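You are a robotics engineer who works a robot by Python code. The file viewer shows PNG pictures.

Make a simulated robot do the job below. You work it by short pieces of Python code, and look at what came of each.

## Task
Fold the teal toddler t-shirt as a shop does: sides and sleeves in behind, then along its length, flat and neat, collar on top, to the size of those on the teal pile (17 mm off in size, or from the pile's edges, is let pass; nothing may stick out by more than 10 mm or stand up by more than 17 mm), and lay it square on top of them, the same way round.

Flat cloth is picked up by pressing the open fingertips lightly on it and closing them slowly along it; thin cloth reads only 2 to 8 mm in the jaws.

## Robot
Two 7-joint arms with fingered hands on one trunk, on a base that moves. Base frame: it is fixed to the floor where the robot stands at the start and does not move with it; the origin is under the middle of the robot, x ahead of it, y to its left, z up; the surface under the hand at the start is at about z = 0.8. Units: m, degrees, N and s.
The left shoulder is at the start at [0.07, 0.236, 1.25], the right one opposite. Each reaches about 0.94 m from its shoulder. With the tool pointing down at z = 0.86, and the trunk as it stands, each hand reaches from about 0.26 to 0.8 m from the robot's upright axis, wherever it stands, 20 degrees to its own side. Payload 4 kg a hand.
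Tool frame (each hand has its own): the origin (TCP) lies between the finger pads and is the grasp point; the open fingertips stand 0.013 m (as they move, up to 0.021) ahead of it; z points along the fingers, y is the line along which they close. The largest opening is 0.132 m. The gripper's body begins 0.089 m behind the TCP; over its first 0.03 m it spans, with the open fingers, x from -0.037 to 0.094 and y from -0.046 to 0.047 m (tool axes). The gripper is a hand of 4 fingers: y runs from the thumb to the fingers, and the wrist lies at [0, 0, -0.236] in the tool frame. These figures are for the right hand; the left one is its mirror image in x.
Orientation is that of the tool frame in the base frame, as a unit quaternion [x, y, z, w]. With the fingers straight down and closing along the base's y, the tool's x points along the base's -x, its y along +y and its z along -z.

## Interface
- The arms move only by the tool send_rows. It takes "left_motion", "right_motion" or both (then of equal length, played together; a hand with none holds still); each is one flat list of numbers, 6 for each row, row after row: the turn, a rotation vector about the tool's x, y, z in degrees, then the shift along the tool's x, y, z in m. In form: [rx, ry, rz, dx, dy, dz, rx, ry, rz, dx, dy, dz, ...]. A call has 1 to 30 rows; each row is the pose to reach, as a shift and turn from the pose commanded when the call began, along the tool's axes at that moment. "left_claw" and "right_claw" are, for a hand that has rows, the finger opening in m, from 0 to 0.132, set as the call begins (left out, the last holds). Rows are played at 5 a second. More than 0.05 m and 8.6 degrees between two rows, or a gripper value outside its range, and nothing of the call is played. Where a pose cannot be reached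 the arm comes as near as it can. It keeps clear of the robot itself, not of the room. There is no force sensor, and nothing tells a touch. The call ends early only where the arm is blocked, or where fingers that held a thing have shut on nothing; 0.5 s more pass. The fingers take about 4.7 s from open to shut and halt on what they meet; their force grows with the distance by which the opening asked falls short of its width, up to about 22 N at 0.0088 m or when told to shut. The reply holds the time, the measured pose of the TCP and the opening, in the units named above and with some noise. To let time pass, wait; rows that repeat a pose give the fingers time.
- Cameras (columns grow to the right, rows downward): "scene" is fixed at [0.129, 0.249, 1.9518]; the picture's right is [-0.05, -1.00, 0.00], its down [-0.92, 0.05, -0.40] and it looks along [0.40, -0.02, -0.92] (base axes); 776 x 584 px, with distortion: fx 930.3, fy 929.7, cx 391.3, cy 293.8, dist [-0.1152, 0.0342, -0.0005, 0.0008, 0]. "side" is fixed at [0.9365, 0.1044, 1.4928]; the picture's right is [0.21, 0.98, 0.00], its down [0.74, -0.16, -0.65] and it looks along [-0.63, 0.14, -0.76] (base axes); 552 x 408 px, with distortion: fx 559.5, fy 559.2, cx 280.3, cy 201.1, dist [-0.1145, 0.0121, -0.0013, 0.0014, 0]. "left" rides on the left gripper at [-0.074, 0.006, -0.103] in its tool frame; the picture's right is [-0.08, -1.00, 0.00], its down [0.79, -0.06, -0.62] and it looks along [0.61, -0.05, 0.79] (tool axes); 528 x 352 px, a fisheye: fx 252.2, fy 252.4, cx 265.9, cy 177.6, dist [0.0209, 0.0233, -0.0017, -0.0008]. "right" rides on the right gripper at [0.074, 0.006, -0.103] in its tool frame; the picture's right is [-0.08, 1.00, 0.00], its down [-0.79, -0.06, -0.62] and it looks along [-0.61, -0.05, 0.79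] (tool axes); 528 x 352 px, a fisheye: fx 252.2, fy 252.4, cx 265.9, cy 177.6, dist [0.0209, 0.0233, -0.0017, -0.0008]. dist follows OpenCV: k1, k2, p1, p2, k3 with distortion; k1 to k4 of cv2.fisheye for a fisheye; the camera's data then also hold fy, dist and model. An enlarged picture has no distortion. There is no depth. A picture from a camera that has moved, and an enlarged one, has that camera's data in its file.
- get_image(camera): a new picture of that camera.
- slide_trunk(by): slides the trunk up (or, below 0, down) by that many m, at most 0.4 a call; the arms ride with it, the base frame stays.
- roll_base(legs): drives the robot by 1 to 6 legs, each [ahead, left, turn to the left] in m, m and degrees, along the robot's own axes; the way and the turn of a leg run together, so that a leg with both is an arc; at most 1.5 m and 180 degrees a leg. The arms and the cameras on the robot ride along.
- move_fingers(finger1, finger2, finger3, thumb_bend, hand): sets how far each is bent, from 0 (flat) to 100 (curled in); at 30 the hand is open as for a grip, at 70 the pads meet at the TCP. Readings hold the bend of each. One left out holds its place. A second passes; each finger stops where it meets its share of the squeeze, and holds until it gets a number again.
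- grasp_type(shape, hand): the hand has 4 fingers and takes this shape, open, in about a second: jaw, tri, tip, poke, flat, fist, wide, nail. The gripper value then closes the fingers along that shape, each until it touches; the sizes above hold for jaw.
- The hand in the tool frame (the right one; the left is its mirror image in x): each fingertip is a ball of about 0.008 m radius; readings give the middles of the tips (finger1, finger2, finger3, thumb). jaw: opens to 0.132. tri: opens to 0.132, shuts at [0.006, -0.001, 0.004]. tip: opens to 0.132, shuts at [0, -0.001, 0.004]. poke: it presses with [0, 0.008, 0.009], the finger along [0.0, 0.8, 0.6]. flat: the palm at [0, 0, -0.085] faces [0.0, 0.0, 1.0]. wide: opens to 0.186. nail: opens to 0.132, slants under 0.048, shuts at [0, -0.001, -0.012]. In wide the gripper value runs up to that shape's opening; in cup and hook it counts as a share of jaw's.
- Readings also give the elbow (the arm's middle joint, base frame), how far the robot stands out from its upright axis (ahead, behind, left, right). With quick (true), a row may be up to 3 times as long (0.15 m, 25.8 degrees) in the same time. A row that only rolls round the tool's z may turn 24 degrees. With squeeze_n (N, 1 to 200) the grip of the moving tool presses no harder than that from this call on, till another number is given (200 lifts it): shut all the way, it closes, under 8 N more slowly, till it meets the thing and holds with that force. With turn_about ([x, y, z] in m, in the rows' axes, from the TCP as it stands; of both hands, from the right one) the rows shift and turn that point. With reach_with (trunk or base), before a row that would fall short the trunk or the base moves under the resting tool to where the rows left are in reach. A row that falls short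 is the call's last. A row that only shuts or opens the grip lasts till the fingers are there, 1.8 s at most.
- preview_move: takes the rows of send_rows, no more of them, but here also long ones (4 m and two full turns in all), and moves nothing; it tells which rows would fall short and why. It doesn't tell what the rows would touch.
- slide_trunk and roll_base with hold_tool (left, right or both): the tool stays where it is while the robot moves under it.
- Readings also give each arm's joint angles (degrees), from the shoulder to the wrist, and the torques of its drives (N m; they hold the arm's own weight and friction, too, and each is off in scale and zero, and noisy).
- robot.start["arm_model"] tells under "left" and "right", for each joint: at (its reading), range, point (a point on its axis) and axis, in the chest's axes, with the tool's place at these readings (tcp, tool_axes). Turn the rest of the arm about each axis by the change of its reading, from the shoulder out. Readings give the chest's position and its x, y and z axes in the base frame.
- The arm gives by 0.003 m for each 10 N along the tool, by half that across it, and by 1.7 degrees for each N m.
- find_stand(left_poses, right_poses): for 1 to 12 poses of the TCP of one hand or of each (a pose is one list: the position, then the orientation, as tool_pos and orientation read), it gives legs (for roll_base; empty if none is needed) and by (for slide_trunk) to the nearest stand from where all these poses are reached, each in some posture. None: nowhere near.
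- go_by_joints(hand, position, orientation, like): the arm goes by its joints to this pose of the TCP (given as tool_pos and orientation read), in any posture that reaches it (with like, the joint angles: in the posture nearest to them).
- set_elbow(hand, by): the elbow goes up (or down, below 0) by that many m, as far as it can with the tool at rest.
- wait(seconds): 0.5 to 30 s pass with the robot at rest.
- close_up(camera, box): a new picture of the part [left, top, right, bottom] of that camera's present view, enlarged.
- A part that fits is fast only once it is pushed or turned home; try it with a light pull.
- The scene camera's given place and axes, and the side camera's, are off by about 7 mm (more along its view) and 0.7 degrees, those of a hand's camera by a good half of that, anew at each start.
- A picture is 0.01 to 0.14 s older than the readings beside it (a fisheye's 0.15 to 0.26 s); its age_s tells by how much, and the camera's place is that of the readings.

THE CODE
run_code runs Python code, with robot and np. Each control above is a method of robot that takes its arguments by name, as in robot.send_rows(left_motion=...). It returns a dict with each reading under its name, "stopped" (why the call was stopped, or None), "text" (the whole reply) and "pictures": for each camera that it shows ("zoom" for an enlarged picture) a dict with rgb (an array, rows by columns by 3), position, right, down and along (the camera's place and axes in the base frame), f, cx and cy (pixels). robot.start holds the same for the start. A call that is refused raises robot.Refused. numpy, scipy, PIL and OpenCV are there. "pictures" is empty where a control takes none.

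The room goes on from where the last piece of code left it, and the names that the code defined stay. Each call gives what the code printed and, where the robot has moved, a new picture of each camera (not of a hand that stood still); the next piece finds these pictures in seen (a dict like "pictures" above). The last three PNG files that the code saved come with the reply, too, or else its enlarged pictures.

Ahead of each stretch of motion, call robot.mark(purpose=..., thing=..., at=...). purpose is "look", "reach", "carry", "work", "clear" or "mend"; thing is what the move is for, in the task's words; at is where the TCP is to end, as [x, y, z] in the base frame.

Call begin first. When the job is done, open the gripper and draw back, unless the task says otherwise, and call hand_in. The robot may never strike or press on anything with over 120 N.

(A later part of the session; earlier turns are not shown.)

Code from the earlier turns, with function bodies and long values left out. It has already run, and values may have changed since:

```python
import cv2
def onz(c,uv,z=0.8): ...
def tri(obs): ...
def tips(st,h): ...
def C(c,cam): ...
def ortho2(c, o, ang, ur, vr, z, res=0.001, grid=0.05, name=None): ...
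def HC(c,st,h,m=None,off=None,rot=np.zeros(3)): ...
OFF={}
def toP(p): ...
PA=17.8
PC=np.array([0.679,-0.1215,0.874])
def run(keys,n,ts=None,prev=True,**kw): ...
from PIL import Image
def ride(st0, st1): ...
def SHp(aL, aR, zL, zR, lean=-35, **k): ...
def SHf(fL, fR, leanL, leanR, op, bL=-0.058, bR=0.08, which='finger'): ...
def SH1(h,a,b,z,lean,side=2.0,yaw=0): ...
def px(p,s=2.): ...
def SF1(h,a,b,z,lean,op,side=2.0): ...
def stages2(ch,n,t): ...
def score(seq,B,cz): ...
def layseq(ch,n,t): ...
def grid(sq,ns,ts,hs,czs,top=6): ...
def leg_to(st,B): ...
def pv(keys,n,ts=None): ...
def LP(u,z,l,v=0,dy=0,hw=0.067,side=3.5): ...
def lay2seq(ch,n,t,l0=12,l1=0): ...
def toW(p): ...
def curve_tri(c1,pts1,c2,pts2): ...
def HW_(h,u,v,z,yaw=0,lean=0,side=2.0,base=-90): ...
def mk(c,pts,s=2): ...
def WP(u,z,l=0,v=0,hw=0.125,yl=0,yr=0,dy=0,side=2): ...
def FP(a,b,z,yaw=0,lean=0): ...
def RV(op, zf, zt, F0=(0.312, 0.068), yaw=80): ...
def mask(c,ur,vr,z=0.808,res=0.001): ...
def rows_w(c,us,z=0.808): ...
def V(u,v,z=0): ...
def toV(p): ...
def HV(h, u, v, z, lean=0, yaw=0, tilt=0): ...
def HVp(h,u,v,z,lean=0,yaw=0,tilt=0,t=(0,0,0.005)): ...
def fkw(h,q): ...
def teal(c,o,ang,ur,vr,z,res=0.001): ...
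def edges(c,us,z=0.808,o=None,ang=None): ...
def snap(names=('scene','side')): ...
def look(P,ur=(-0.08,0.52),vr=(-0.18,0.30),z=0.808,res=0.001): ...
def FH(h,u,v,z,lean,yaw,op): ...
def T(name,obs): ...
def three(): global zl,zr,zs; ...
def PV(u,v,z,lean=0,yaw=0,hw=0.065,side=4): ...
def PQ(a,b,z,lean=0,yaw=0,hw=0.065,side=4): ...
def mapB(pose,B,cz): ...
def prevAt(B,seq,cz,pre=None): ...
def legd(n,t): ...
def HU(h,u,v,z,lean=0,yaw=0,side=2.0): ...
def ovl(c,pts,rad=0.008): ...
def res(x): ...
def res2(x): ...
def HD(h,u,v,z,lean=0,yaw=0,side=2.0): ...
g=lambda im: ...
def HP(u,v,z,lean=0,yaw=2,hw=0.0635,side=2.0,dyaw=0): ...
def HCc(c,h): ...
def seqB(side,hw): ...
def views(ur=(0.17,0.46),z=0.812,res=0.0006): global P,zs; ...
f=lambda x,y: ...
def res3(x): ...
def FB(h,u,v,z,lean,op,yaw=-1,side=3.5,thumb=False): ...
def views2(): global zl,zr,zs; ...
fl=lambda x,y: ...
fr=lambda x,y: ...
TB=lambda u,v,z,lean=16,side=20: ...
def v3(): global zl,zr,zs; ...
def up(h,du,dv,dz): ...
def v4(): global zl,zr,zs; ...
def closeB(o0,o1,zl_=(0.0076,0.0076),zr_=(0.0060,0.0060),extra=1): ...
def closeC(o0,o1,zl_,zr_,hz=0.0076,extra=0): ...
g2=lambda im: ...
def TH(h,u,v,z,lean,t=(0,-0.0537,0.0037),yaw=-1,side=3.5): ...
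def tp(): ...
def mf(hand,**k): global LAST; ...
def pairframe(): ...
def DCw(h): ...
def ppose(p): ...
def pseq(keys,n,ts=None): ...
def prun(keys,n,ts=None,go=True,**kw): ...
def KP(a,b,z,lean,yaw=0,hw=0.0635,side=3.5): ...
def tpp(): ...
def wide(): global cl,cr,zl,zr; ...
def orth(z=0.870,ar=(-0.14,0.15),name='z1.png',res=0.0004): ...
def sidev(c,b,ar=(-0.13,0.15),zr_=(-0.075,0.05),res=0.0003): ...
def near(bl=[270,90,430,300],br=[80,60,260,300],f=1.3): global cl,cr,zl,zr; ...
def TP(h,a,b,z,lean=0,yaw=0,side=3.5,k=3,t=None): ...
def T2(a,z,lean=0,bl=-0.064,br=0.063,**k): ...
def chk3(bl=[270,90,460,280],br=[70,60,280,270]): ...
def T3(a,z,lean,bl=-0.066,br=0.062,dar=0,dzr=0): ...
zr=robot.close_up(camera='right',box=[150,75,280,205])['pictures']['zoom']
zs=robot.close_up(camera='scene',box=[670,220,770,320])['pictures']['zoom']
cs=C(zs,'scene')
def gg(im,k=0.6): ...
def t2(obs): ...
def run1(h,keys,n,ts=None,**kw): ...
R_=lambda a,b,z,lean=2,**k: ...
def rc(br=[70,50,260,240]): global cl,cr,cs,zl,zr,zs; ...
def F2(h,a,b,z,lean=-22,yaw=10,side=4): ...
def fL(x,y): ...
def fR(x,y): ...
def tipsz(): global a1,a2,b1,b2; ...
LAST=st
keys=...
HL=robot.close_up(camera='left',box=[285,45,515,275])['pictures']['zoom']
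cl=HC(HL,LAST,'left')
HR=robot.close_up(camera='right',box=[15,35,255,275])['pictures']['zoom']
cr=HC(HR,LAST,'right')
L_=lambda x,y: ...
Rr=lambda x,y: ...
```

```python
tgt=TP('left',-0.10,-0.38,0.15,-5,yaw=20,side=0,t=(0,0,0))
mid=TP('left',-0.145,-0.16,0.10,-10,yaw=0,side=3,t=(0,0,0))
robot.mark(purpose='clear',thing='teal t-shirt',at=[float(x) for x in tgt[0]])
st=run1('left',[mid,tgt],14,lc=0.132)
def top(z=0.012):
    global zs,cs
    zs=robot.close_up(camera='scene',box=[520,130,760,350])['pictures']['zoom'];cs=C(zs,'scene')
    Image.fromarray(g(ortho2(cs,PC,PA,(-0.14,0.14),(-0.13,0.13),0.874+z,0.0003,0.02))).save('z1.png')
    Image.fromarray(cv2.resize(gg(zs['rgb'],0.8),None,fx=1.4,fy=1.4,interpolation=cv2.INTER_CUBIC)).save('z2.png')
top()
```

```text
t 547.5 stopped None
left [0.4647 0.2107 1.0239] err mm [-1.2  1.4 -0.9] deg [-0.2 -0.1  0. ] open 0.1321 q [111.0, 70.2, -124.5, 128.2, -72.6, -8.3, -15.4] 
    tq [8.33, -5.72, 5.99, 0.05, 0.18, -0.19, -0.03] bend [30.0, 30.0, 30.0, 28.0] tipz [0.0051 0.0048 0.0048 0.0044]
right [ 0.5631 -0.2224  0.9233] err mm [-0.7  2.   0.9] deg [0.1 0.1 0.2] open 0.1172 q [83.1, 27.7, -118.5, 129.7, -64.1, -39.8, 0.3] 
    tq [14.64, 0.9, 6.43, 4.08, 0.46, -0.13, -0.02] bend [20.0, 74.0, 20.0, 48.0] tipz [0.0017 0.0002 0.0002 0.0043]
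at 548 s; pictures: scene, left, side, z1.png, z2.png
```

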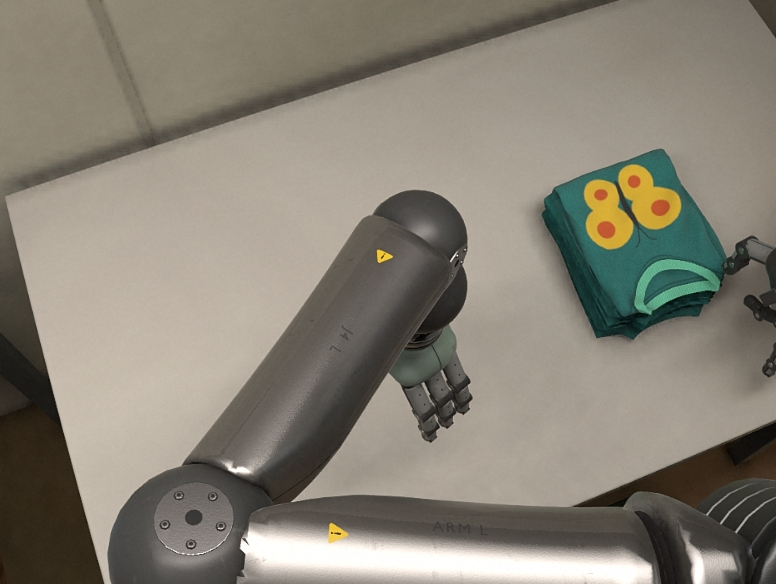

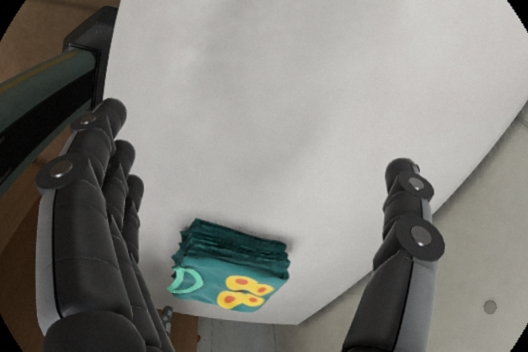

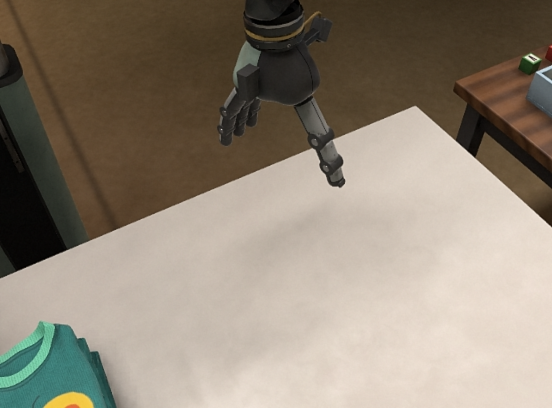

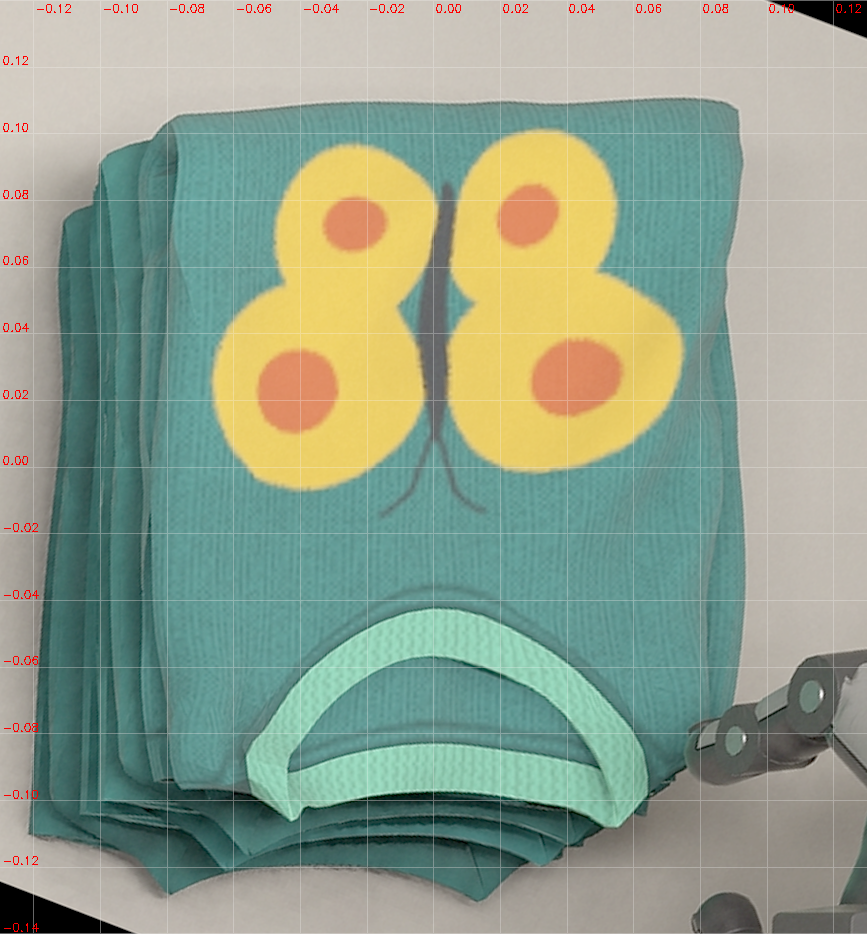

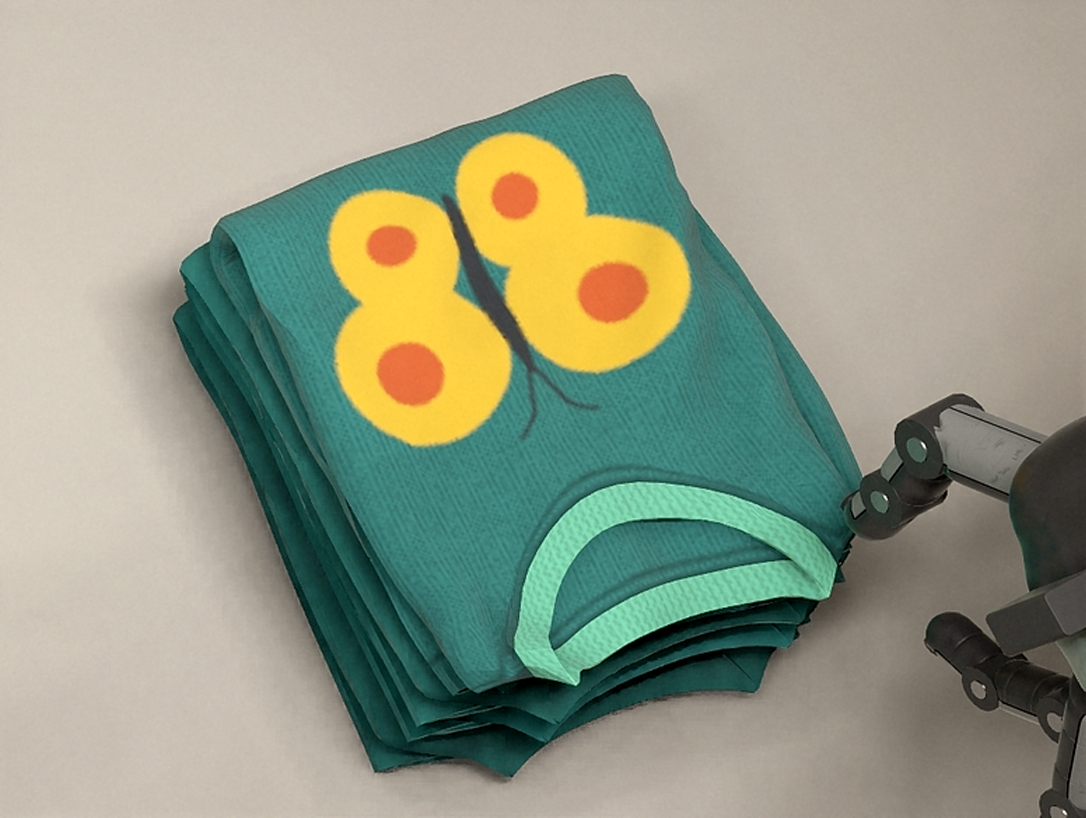

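```python
def spots(pic):
    im=pic['rgb'].astype(np.float32);r,g_,b=im[...,0],im[...,1],im[...,2]
    m=((r>g_*1.22)&(r>b*1.35)&(r>70)).astype(np.uint8)
    m=cv2.morphologyEx(m,cv2.MORPH_OPEN,np.ones((3,3),np.uint8))
    n,lab,stt,cen=cv2.connectedComponentsWithStats(m)
    idx=np.argsort(-stt[1:,4])[:4]+1
    return cen[idx],stt[idx,4]
ZL=robot.close_up(camera='left',box=[165,200,300,335])['pictures']['zoom'];cL=HC(ZL,LAST,'left')
print(toP(cL['position']))
Image.fromarray(cv2.resize(gg(ZL['rgb'],0.6)[::-1,::-1],None,fx=2,fy=2,interpolation=cv2.INTER_CUBIC)).save('z1.png')
def spot3(c1,p1,c2,p2):
    u1,_=spots(p1);u2,_=spots(p2);out=[]
    A=np.array([toP(x) for x in onz(c1,u1,0.894)]);B=np.array([toP(x) for x in onz(c2,u2,0.894)])
    for i in np.lexsort((A[:,1],A[:,0]>0.05)):
        j=np.argmin(np.linalg.norm(B-A[i],axis=1));p,e=tri([(c1,u1[i]),(c2,u2[j])]);out.append(toP(p));print(np.round(toP(p),4),e)
    return np.array(out)
SP0=spot3(cs,zs,cL,ZL)
Image.fromarray(sidev(cL,-0.086,ar=(-0.13,0.14),zr_=(-0.08,0.06),res=0.00025)).save('z2.png')
```

```text
[-0.1363 -0.4447  0.249 ]
[ 0.031  -0.0333  0.0179] [array([ 7.5, 12.2]), array([11.8,  4.1])]
[0.0265 0.0236 0.0332] [array([ 9. , 15.6]), array([14.1,  5.4])]
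at 548 s; pictures: z1.png, z2.png
```

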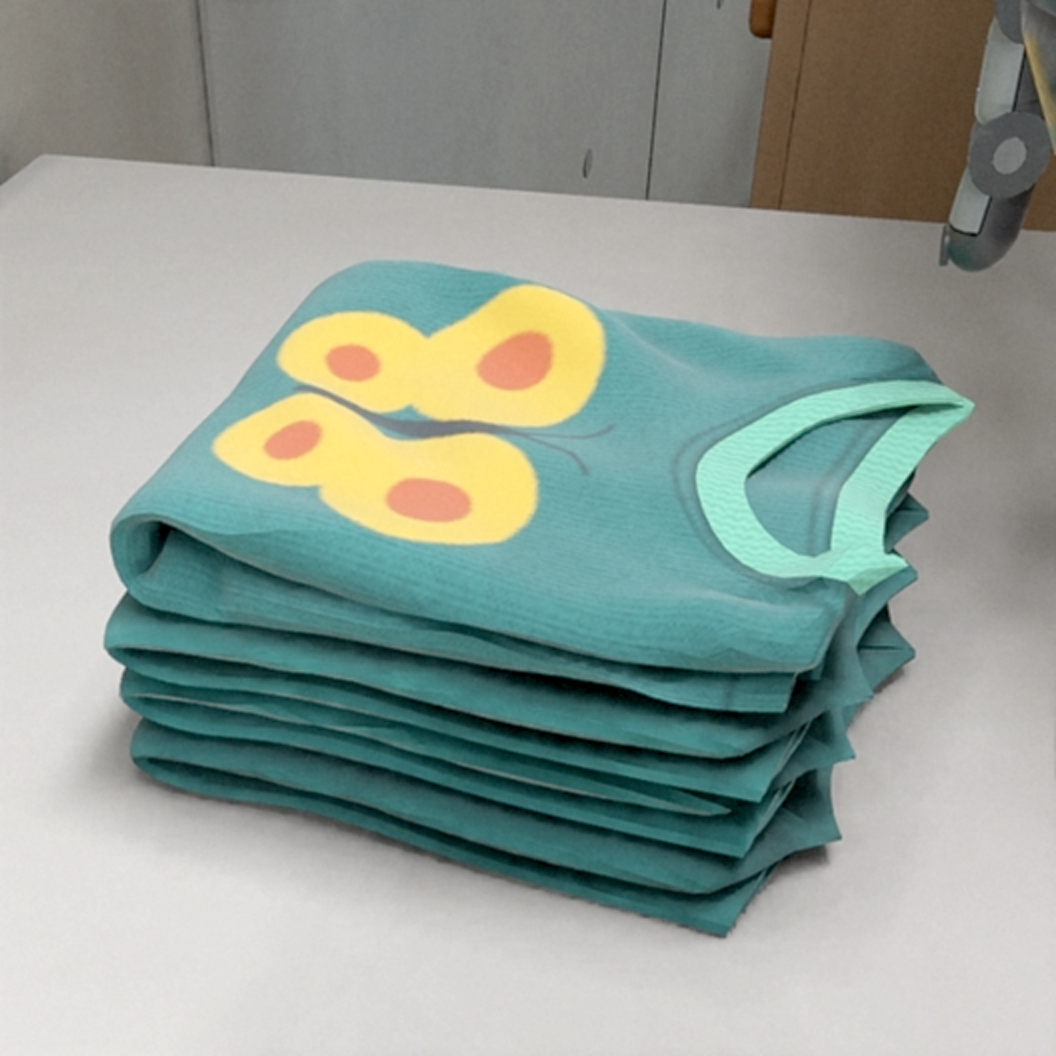

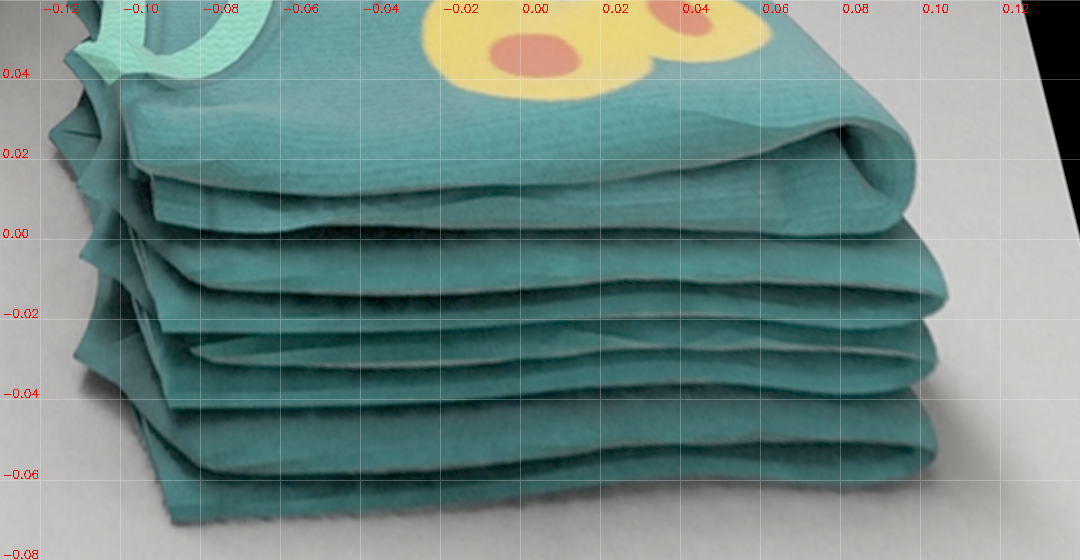

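```python
tO=(0,0.074,0.005)
def Y(a,b,z,lean=-12,yaw=90,t=tO,side=0): return TP('right',a,b,z,lean,yaw=yaw,side=side,t=t)
mid=TP('right',-0.09,0.04,0.105,-12,yaw=35,side=2,t=(0,0,0))
keys=[mid,Y(0.02,0.040,0.062)]
robot.mark(purpose='reach',thing='teal t-shirt, ridge on the right',at=[float(x) for x in keys[-1][0]])
st=run1('right',keys,16,rc=0.132)
def mon(br=[250,20,500,270]):
    global ZL,cL,zr,cr
    ZL=robot.close_up(camera='left',box=[165,200,300,335])['pictures']['zoom'];cL=HC(ZL,LAST,'left')
    zr=robot.close_up(camera='right',box=br)['pictures']['zoom'];cr=HC(zr,LAST,'right')
    top()
    Image.fromarray(cv2.resize(np.hstack([gg(ZL['rgb'],0.6)[::-1,::-1],gg(zr['rgb'],0.7)]),None,fx=1.35,fy=1.35,interpolation=cv2.INTER_CUBIC)).save('z2.png')
    print('right',np.round([toP(p+OFF['right']) for p in tips(LAST,'right')],4).tolist(),'cam',np.round(toP(cr['position']),3))
mon()
```

```text
t 551.9 stopped None
left [0.4654 0.2102 1.024 ] err mm [-0.5  0.9 -0.8] deg [-0.2 -0.1  0. ] open 0.1321 q [111.3, 70.2, -124.3, 128.4, -72.9, -8.1, -15.1] 
    tq [8.71, -5.53, 5.94, 0.14, 0.1, -0.13, -0.09] bend [30.0, 30.0, 30.0, 28.0] tipz [0.0051 0.0048 0.0048 0.0044]
right [ 0.6913 -0.0817  0.9607] err mm [-0.9  1.4  0.2] deg [ 0.2  0.1 -0.1] open 0.1321 q [94.2, 15.0, -117.3, 90.5, -51.8, 6.6, -102.8] 
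    tq [19.92, 1.63, 7.83, -0.03, 0.75, 0.03, -0.03] bend [30.0, 30.0, 30.0, 30.0] tipz [0.0052 0.0059 0.0048 0.003 ]
right [[0.0427, 0.0377, 0.0619], [0.0192, 0.0385, 0.061], [-0.0047, 0.0384, 0.0622], [0.0196, -0.1071, 0.0955]] cam [ 0.089 -0.008  0.177]
at 552 s; pictures: scene, right, side, z1.png, z2.png
```

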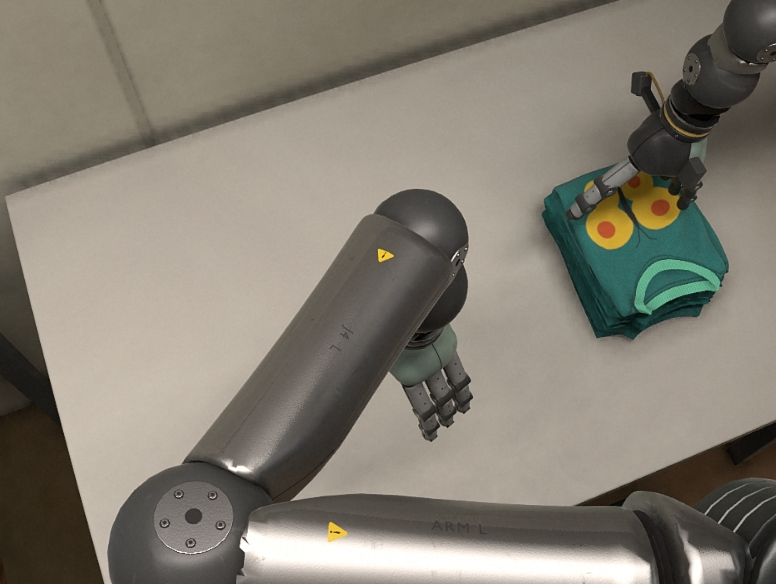

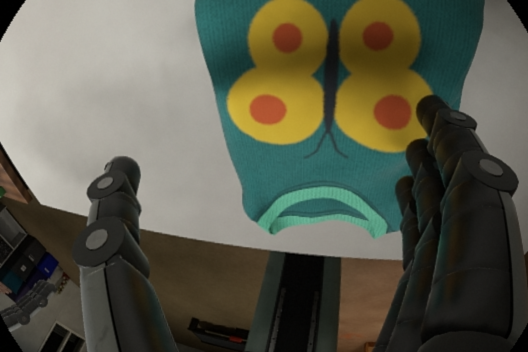

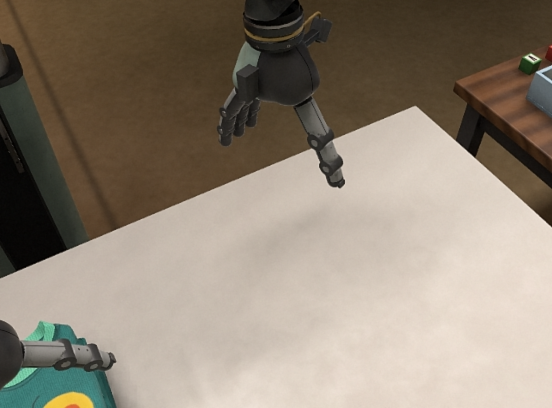

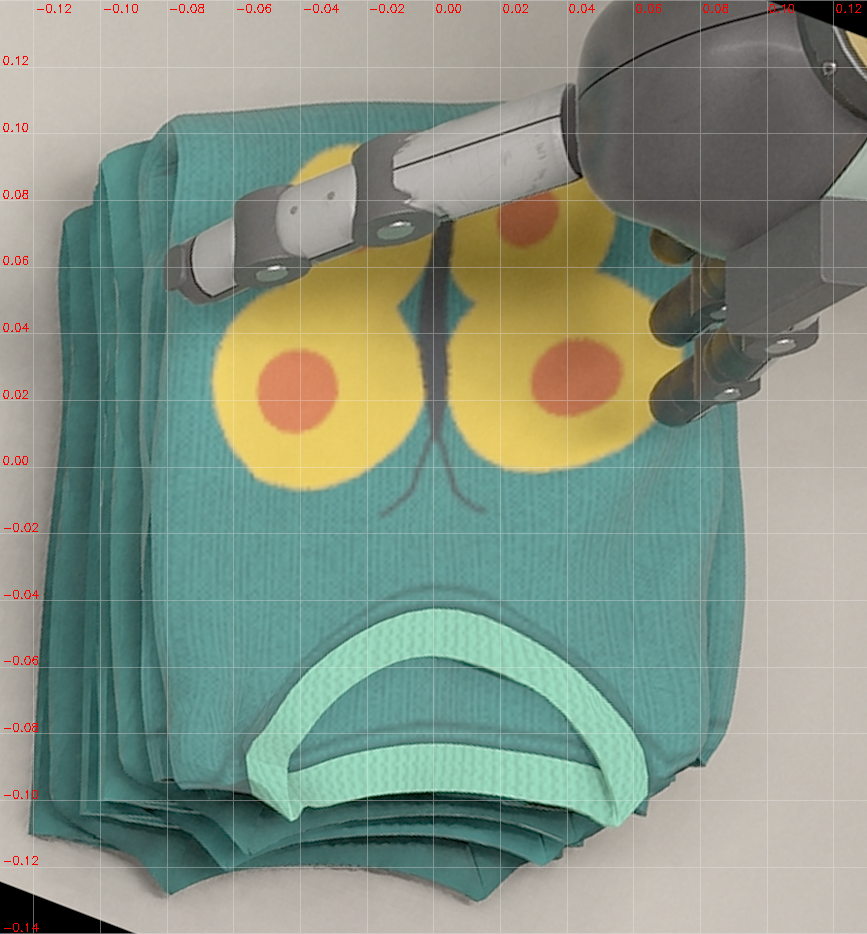

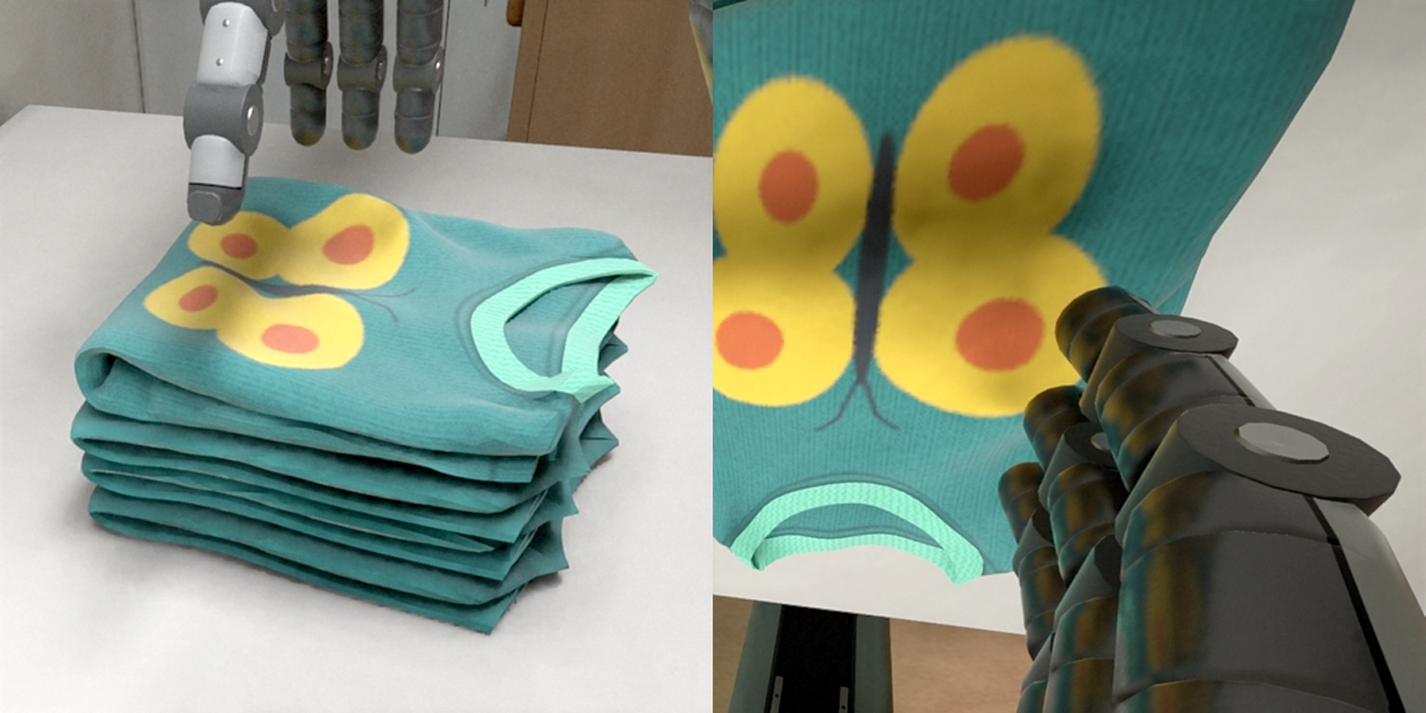

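```python
keys=[Y(0.02,0.040,0.030),Y(0.02,0.046,0.015),Y(0.02,0.072,0.011),Y(0.018,0.080,0.030),Y(0.01,0.11,0.05,-20)]
robot.mark(purpose='work',thing='teal t-shirt, smoothing the top',at=[float(x) for x in keys[-1][0]])
st=run1('right',keys,20,ts=[0,0.2,0.35,0.65,0.8,1])
mon([170,0,480,300])
```

```text
t 556.4 stopped None
left [0.4654 0.2098 1.0242] err mm [-0.5  0.5 -0.6] deg [-0.2 -0.1  0. ] open 0.1321 q [111.3, 70.2, -124.3, 128.3, -72.8, -8.0, -15.2] 
    tq [8.4, -5.69, 5.91, -0.37, 0.11, -0.12, -0.06] bend [30.0, 30.0, 30.0, 28.0] tipz [0.0051 0.0048 0.0048 0.0044]
right [ 0.7043 -0.1556  0.9583] err mm [-0.9  0.6  0.1] deg [-0.2 -0.1 -0.1] open 0.1318 q [93.6, 31.9, -118.9, 99.9, -44.3, 5.8, -111.8] 
    tq [19.9, 0.35, 8.31, 0.62, 0.85, 0.23, -0.02] bend [30.0, 30.0, 29.0, 30.0] tipz [0.0061 0.0043 0.0047 0.003 ]
right [[0.0322, 0.1089, 0.0493], [0.0099, 0.1093, 0.051], [-0.0135, 0.1099, 0.0504], [0.0093, -0.0304, 0.1028]] cam [0.079 0.079 0.171]
at 556 s; pictures: scene, right, side, z1.png, z2.png
```

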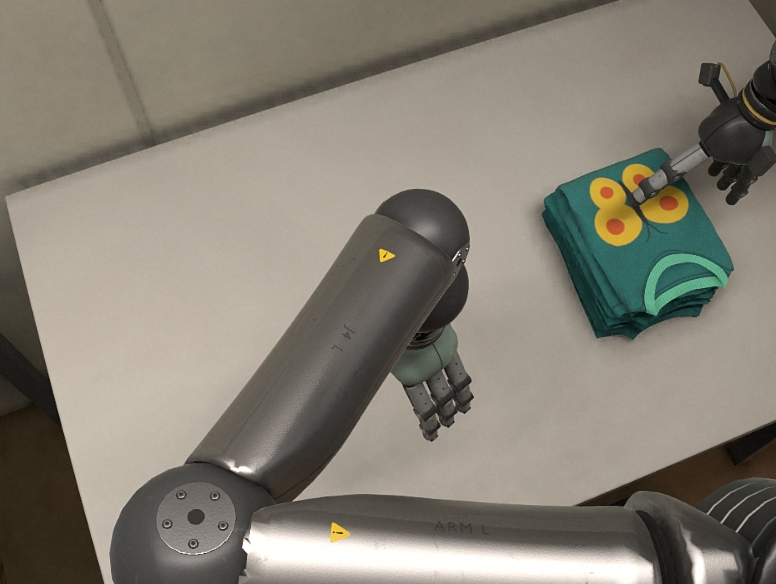

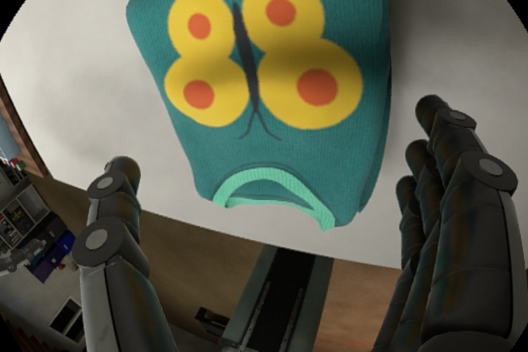

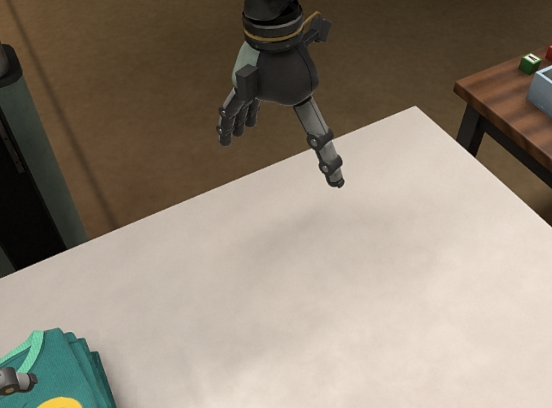

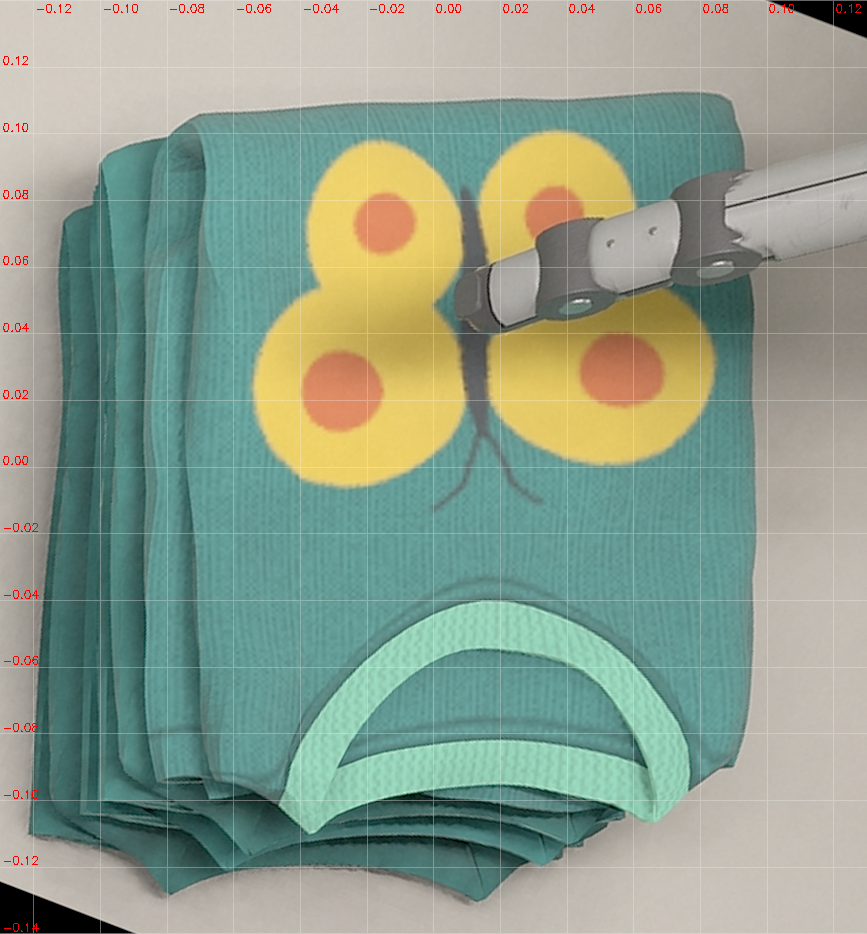

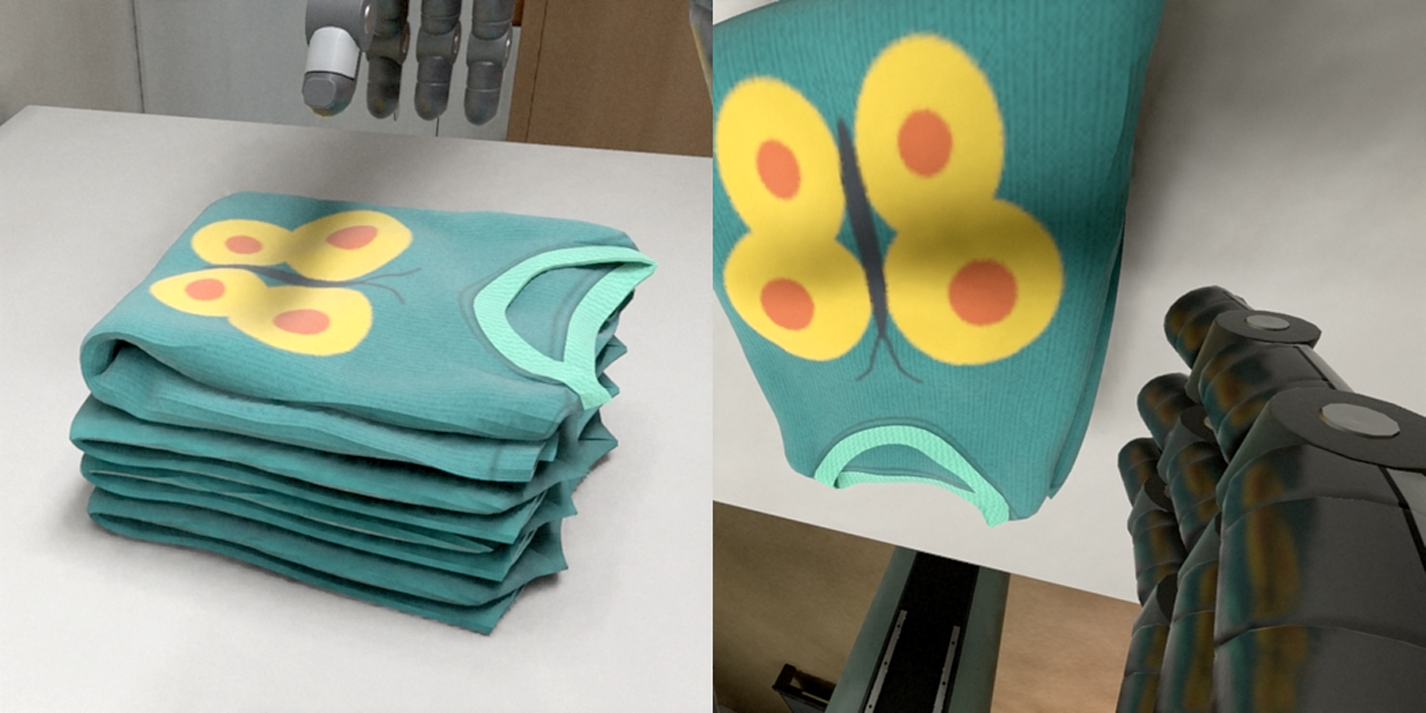

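```python
zr2=robot.close_up(camera='right',box=[290,0,420,240])['pictures']['zoom'];cr2=HC(zr2,LAST,'right')
A=gg(ortho2(cr2,PC,PA,(-0.12,0.12),(0.04,0.12),0.874+0.008,0.00025,0.01),0.7)
zs2=robot.close_up(camera='scene',box=[530,160,690,340])['pictures']['zoom'];cs2=C(zs2,'scene')
B=gg(ortho2(cs2,PC,PA,(-0.12,0.12),(-0.12,-0.04),0.874+0.008,0.00025,0.01),0.7)
Cc=gg(ortho2(cL,PC,PA,(-0.12,0.12),(-0.12,-0.04),0.874+0.008,0.00025,0.01),0.7)
zd=robot.close_up(camera='side',box=[0,300,150,408])['pictures']['zoom'];cd=C(zd,'side')
D=gg(ortho2(cd,PC,PA,(-0.12,0.12),(-0.12,-0.04),0.874+0.008,0.00025,0.01),0.7)
print(toP(cd['position']),toP(cs2['position']),toP(cL['position']),toP(cr2['position']))
Image.fromarray(np.hstack([Cc,B,D,A])).save('z1.png')
```

```text
[ 0.3124 -0.1385  0.615 ] [-0.407  -0.5221  1.0763] [-0.1357 -0.4439  0.2494] [0.0787 0.0791 0.1714]
at 556 s; pictures: z1.png
```

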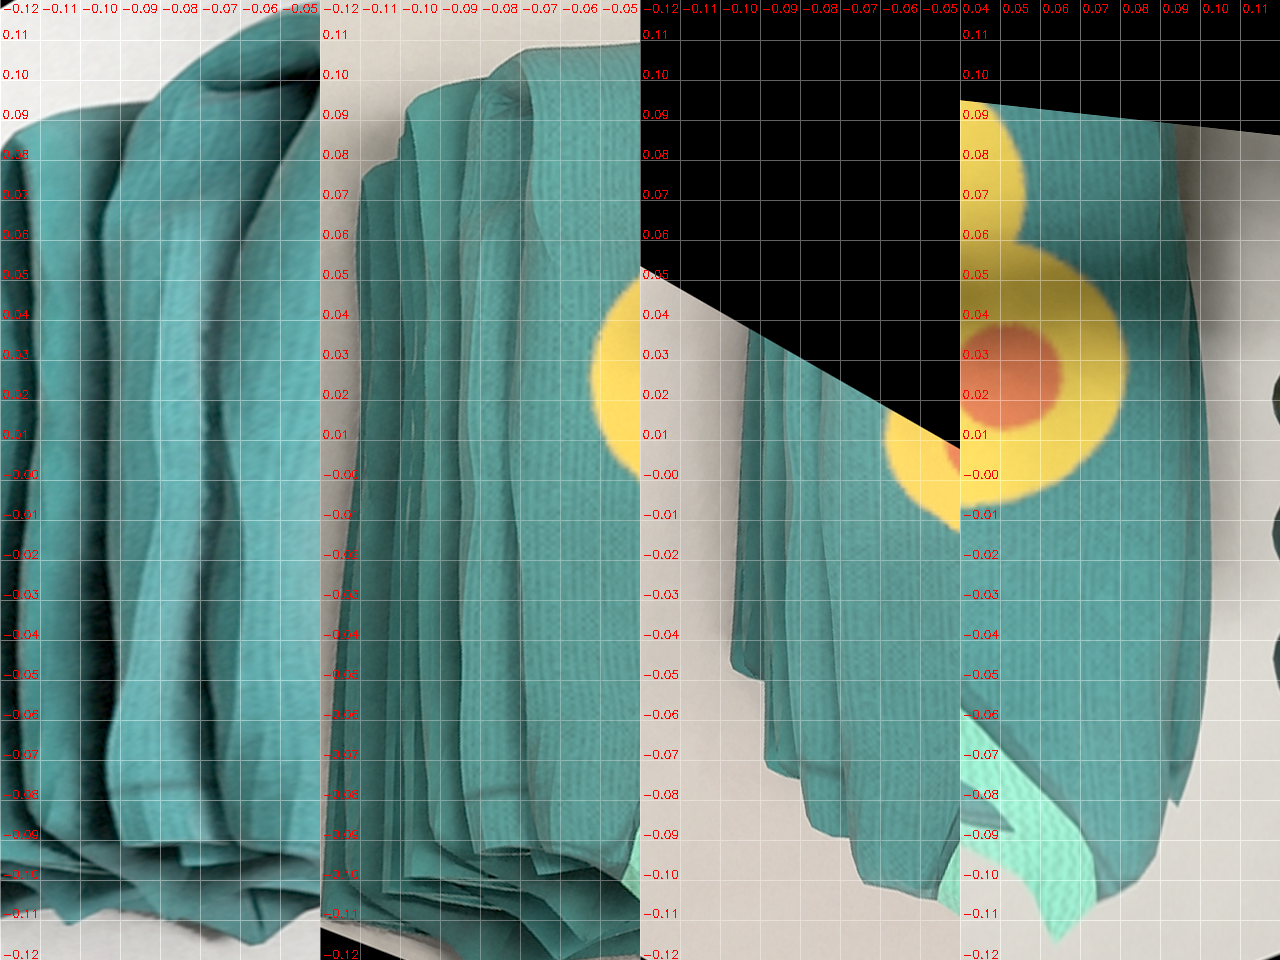

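```python
keys=[Y(-0.008,0.122,0.015,-24),Y(-0.012,0.118,-0.002,-25),Y(-0.012,0.101,-0.002,-25),Y(-0.012,0.094,0.002,-25),Y(-0.012,0.085,0.004,-25)]
robot.mark(purpose='work',thing='teal t-shirt, squaring the right edge',at=[float(x) for x in keys[-1][0]])
st=run1('right',keys,18,ts=[0,0.28,0.45,0.68,0.82,1])
mon([170,0,480,300])
```

```text
t 560.3 stopped None
left [0.4653 0.2103 1.0242] err mm [-0.6  1.  -0.6] deg [-0.2 -0.1  0. ] open 0.1321 q [111.1, 70.2, -124.4, 128.3, -72.7, -8.2, -15.3] 
    tq [8.76, -5.01, 5.85, -0.07, 0.14, -0.09, -0.09] bend [30.0, 30.0, 30.0, 28.0] tipz [0.0051 0.0048 0.0048 0.0044]
right [ 0.6765 -0.141   0.918 ] err mm [-1.   0.9 -0. ] deg [-0.1  0.   0. ] open 0.1318 q [87.1, 32.2, -119.9, 99.6, -36.5, 2.8, -114.3] 
    tq [18.44, 0.72, 8.19, 1.67, 1.03, 0.18, 0.02] bend [30.0, 30.0, 29.0, 30.0] tipz [0.0055 0.0043 0.0047 0.003 ]
right [[0.0101, 0.0839, 0.0035], [-0.0121, 0.0841, 0.0048], [-0.0355, 0.0846, 0.0042], [-0.0127, -0.0505, 0.0688]] cam [0.057 0.064 0.127]
at 560 s; pictures: scene, right, side, z1.png, z2.png
```

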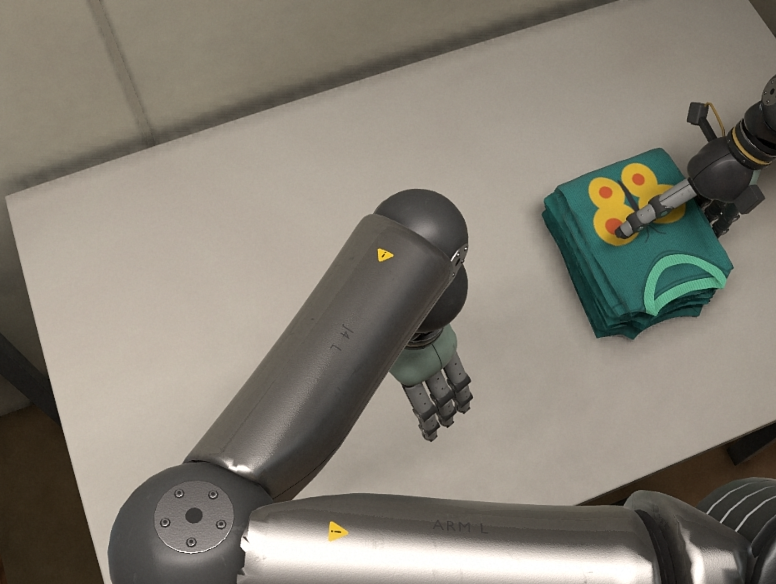

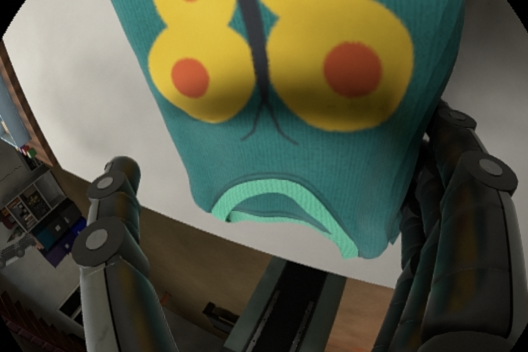

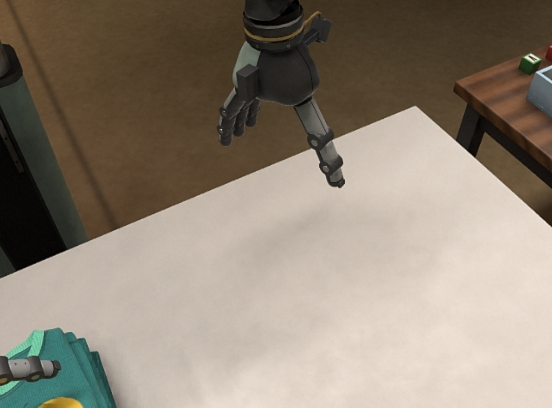

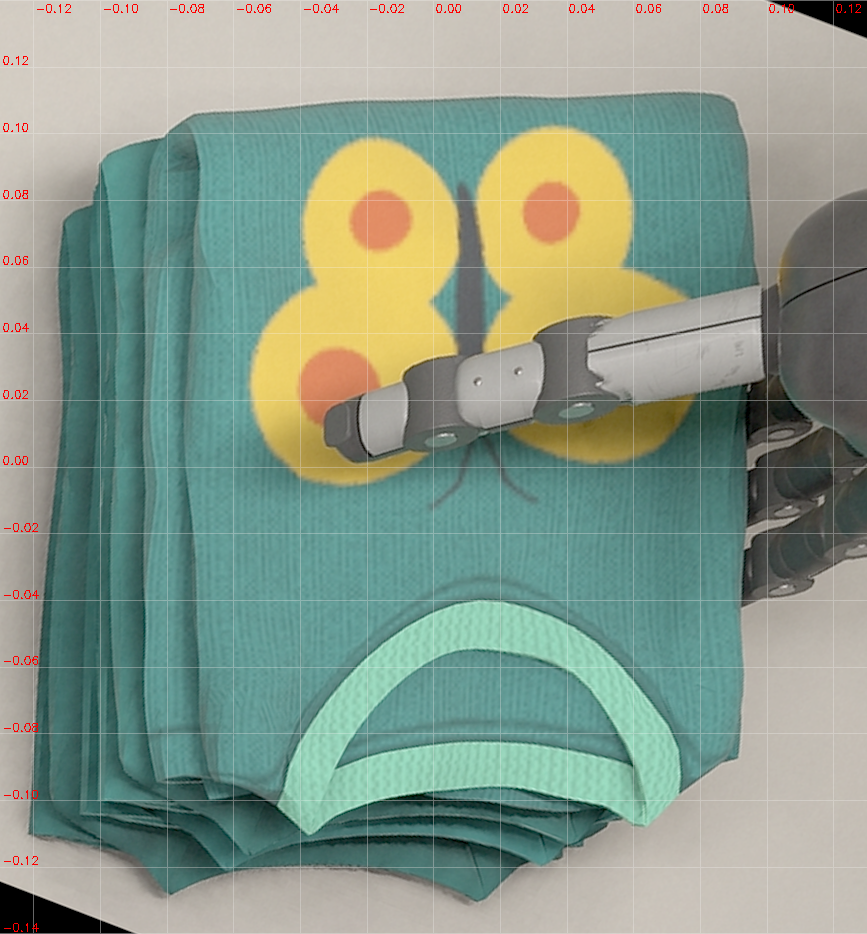

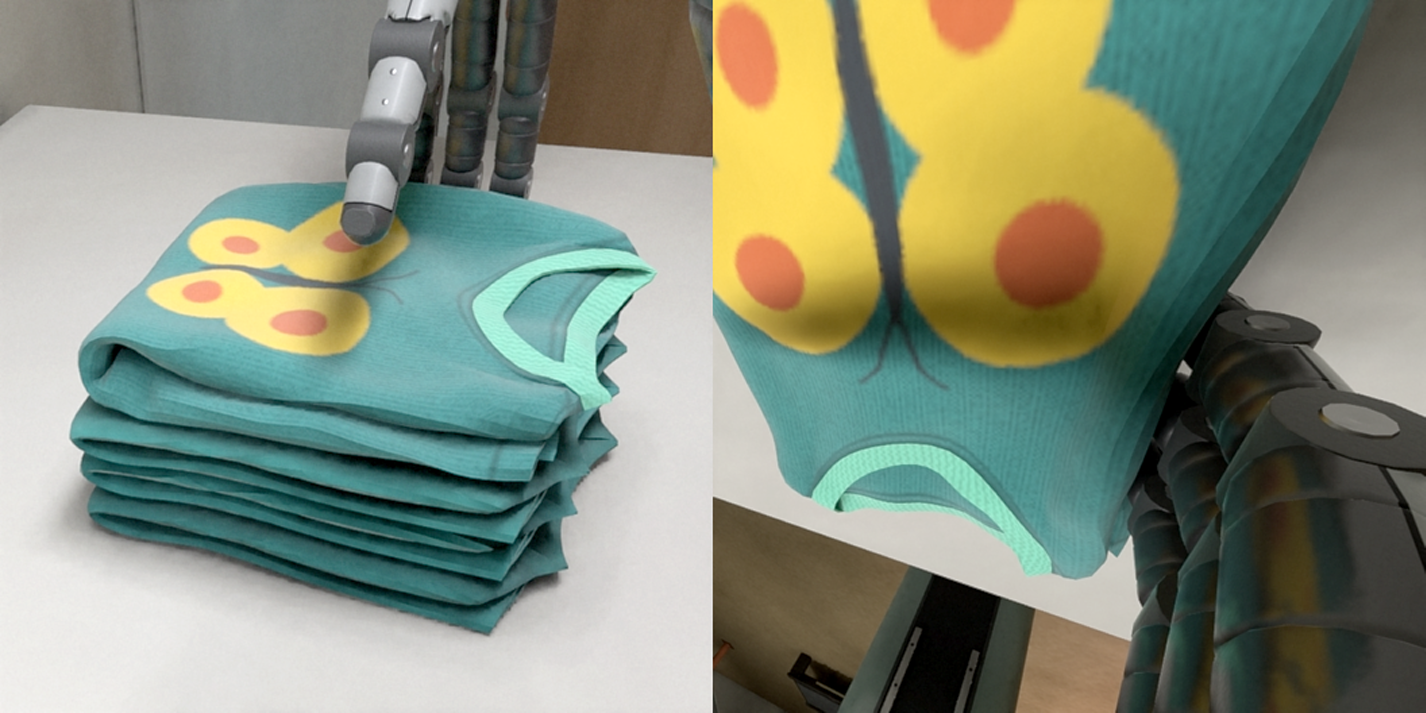

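```python
keys=[Y(-0.012,0.103,0.010,-25),Y(-0.008,0.122,0.030,-23),Y(0.0,0.124,0.05,-20)]
robot.mark(purpose='clear',thing='teal t-shirt',at=[float(x) for x in keys[-1][0]])
st=run1('right',keys,10)
mon([170,0,480,300])
def strips():
    global cr2,cs2,cd
    zr2=robot.close_up(camera='right',box=[240,0,420,250])['pictures']['zoom'];cr2=HC(zr2,LAST,'right')
    A=gg(ortho2(cr2,PC,PA,(-0.12,0.12),(0.04,0.12),0.874+0.008,0.00025,0.01),0.7)
    zs2=robot.close_up(camera='scene',box=[530,130,750,350])['pictures']['zoom'];cs2=C(zs2,'scene')
    B=gg(ortho2(cs2,PC,PA,(-0.12,0.12),(-0.12,-0.04),0.874+0.008,0.00025,0.01),0.7)
    B2=gg(ortho2(cs2,PC,PA,(-0.12,0.12),(0.04,0.12),0.874+0.008,0.00025,0.01),0.7)
    zd=robot.close_up(camera='side',box=[0,300,150,408])['pictures']['zoom'];cd=C(zd,'side')
    D=gg(ortho2(cd,PC,PA,(-0.12,0.12),(-0.12,-0.04),0.874+0.008,0.00025,0.01),0.7)
    Image.fromarray(np.hstack([B,D,B2,A])).save('z3.png')
strips()
```

```text
t 563.0 stopped None
left [0.4654 0.2101 1.0243] err mm [-0.5  0.8 -0.5] deg [-0.2 -0.1 -0.1] open 0.1321 q [111.1, 70.2, -124.4, 128.3, -72.7, -8.2, -15.3] 
    tq [8.89, -4.69, 5.91, 0.02, 0.12, -0.1, -0.07] bend [30.0, 30.0, 30.0, 28.0] tipz [0.0051 0.0048 0.0048 0.0044]
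right [ 0.6993 -0.172   0.9588] err mm [-0.6  0.6  0.6] deg [ 0.1 -0.1 -0.2] open 0.1318 q [93.8, 34.7, -119.6, 102.5, -44.0, 4.9, -112.6] 
    tq [19.05, 0.64, 8.18, 1.2, 0.81, 0.11, 0.04] bend [30.0, 30.0, 29.0, 30.0] tipz [0.0055 0.0043 0.0047 0.003 ]
right [[0.0222, 0.1233, 0.05], [0.0, 0.1233, 0.0513], [-0.0234, 0.1238, 0.0506], [-0.0003, -0.0162, 0.1036]] cam [0.069 0.093 0.172]
at 563 s; pictures: scene, right, side, z1.png, z2.png, z3.png
```

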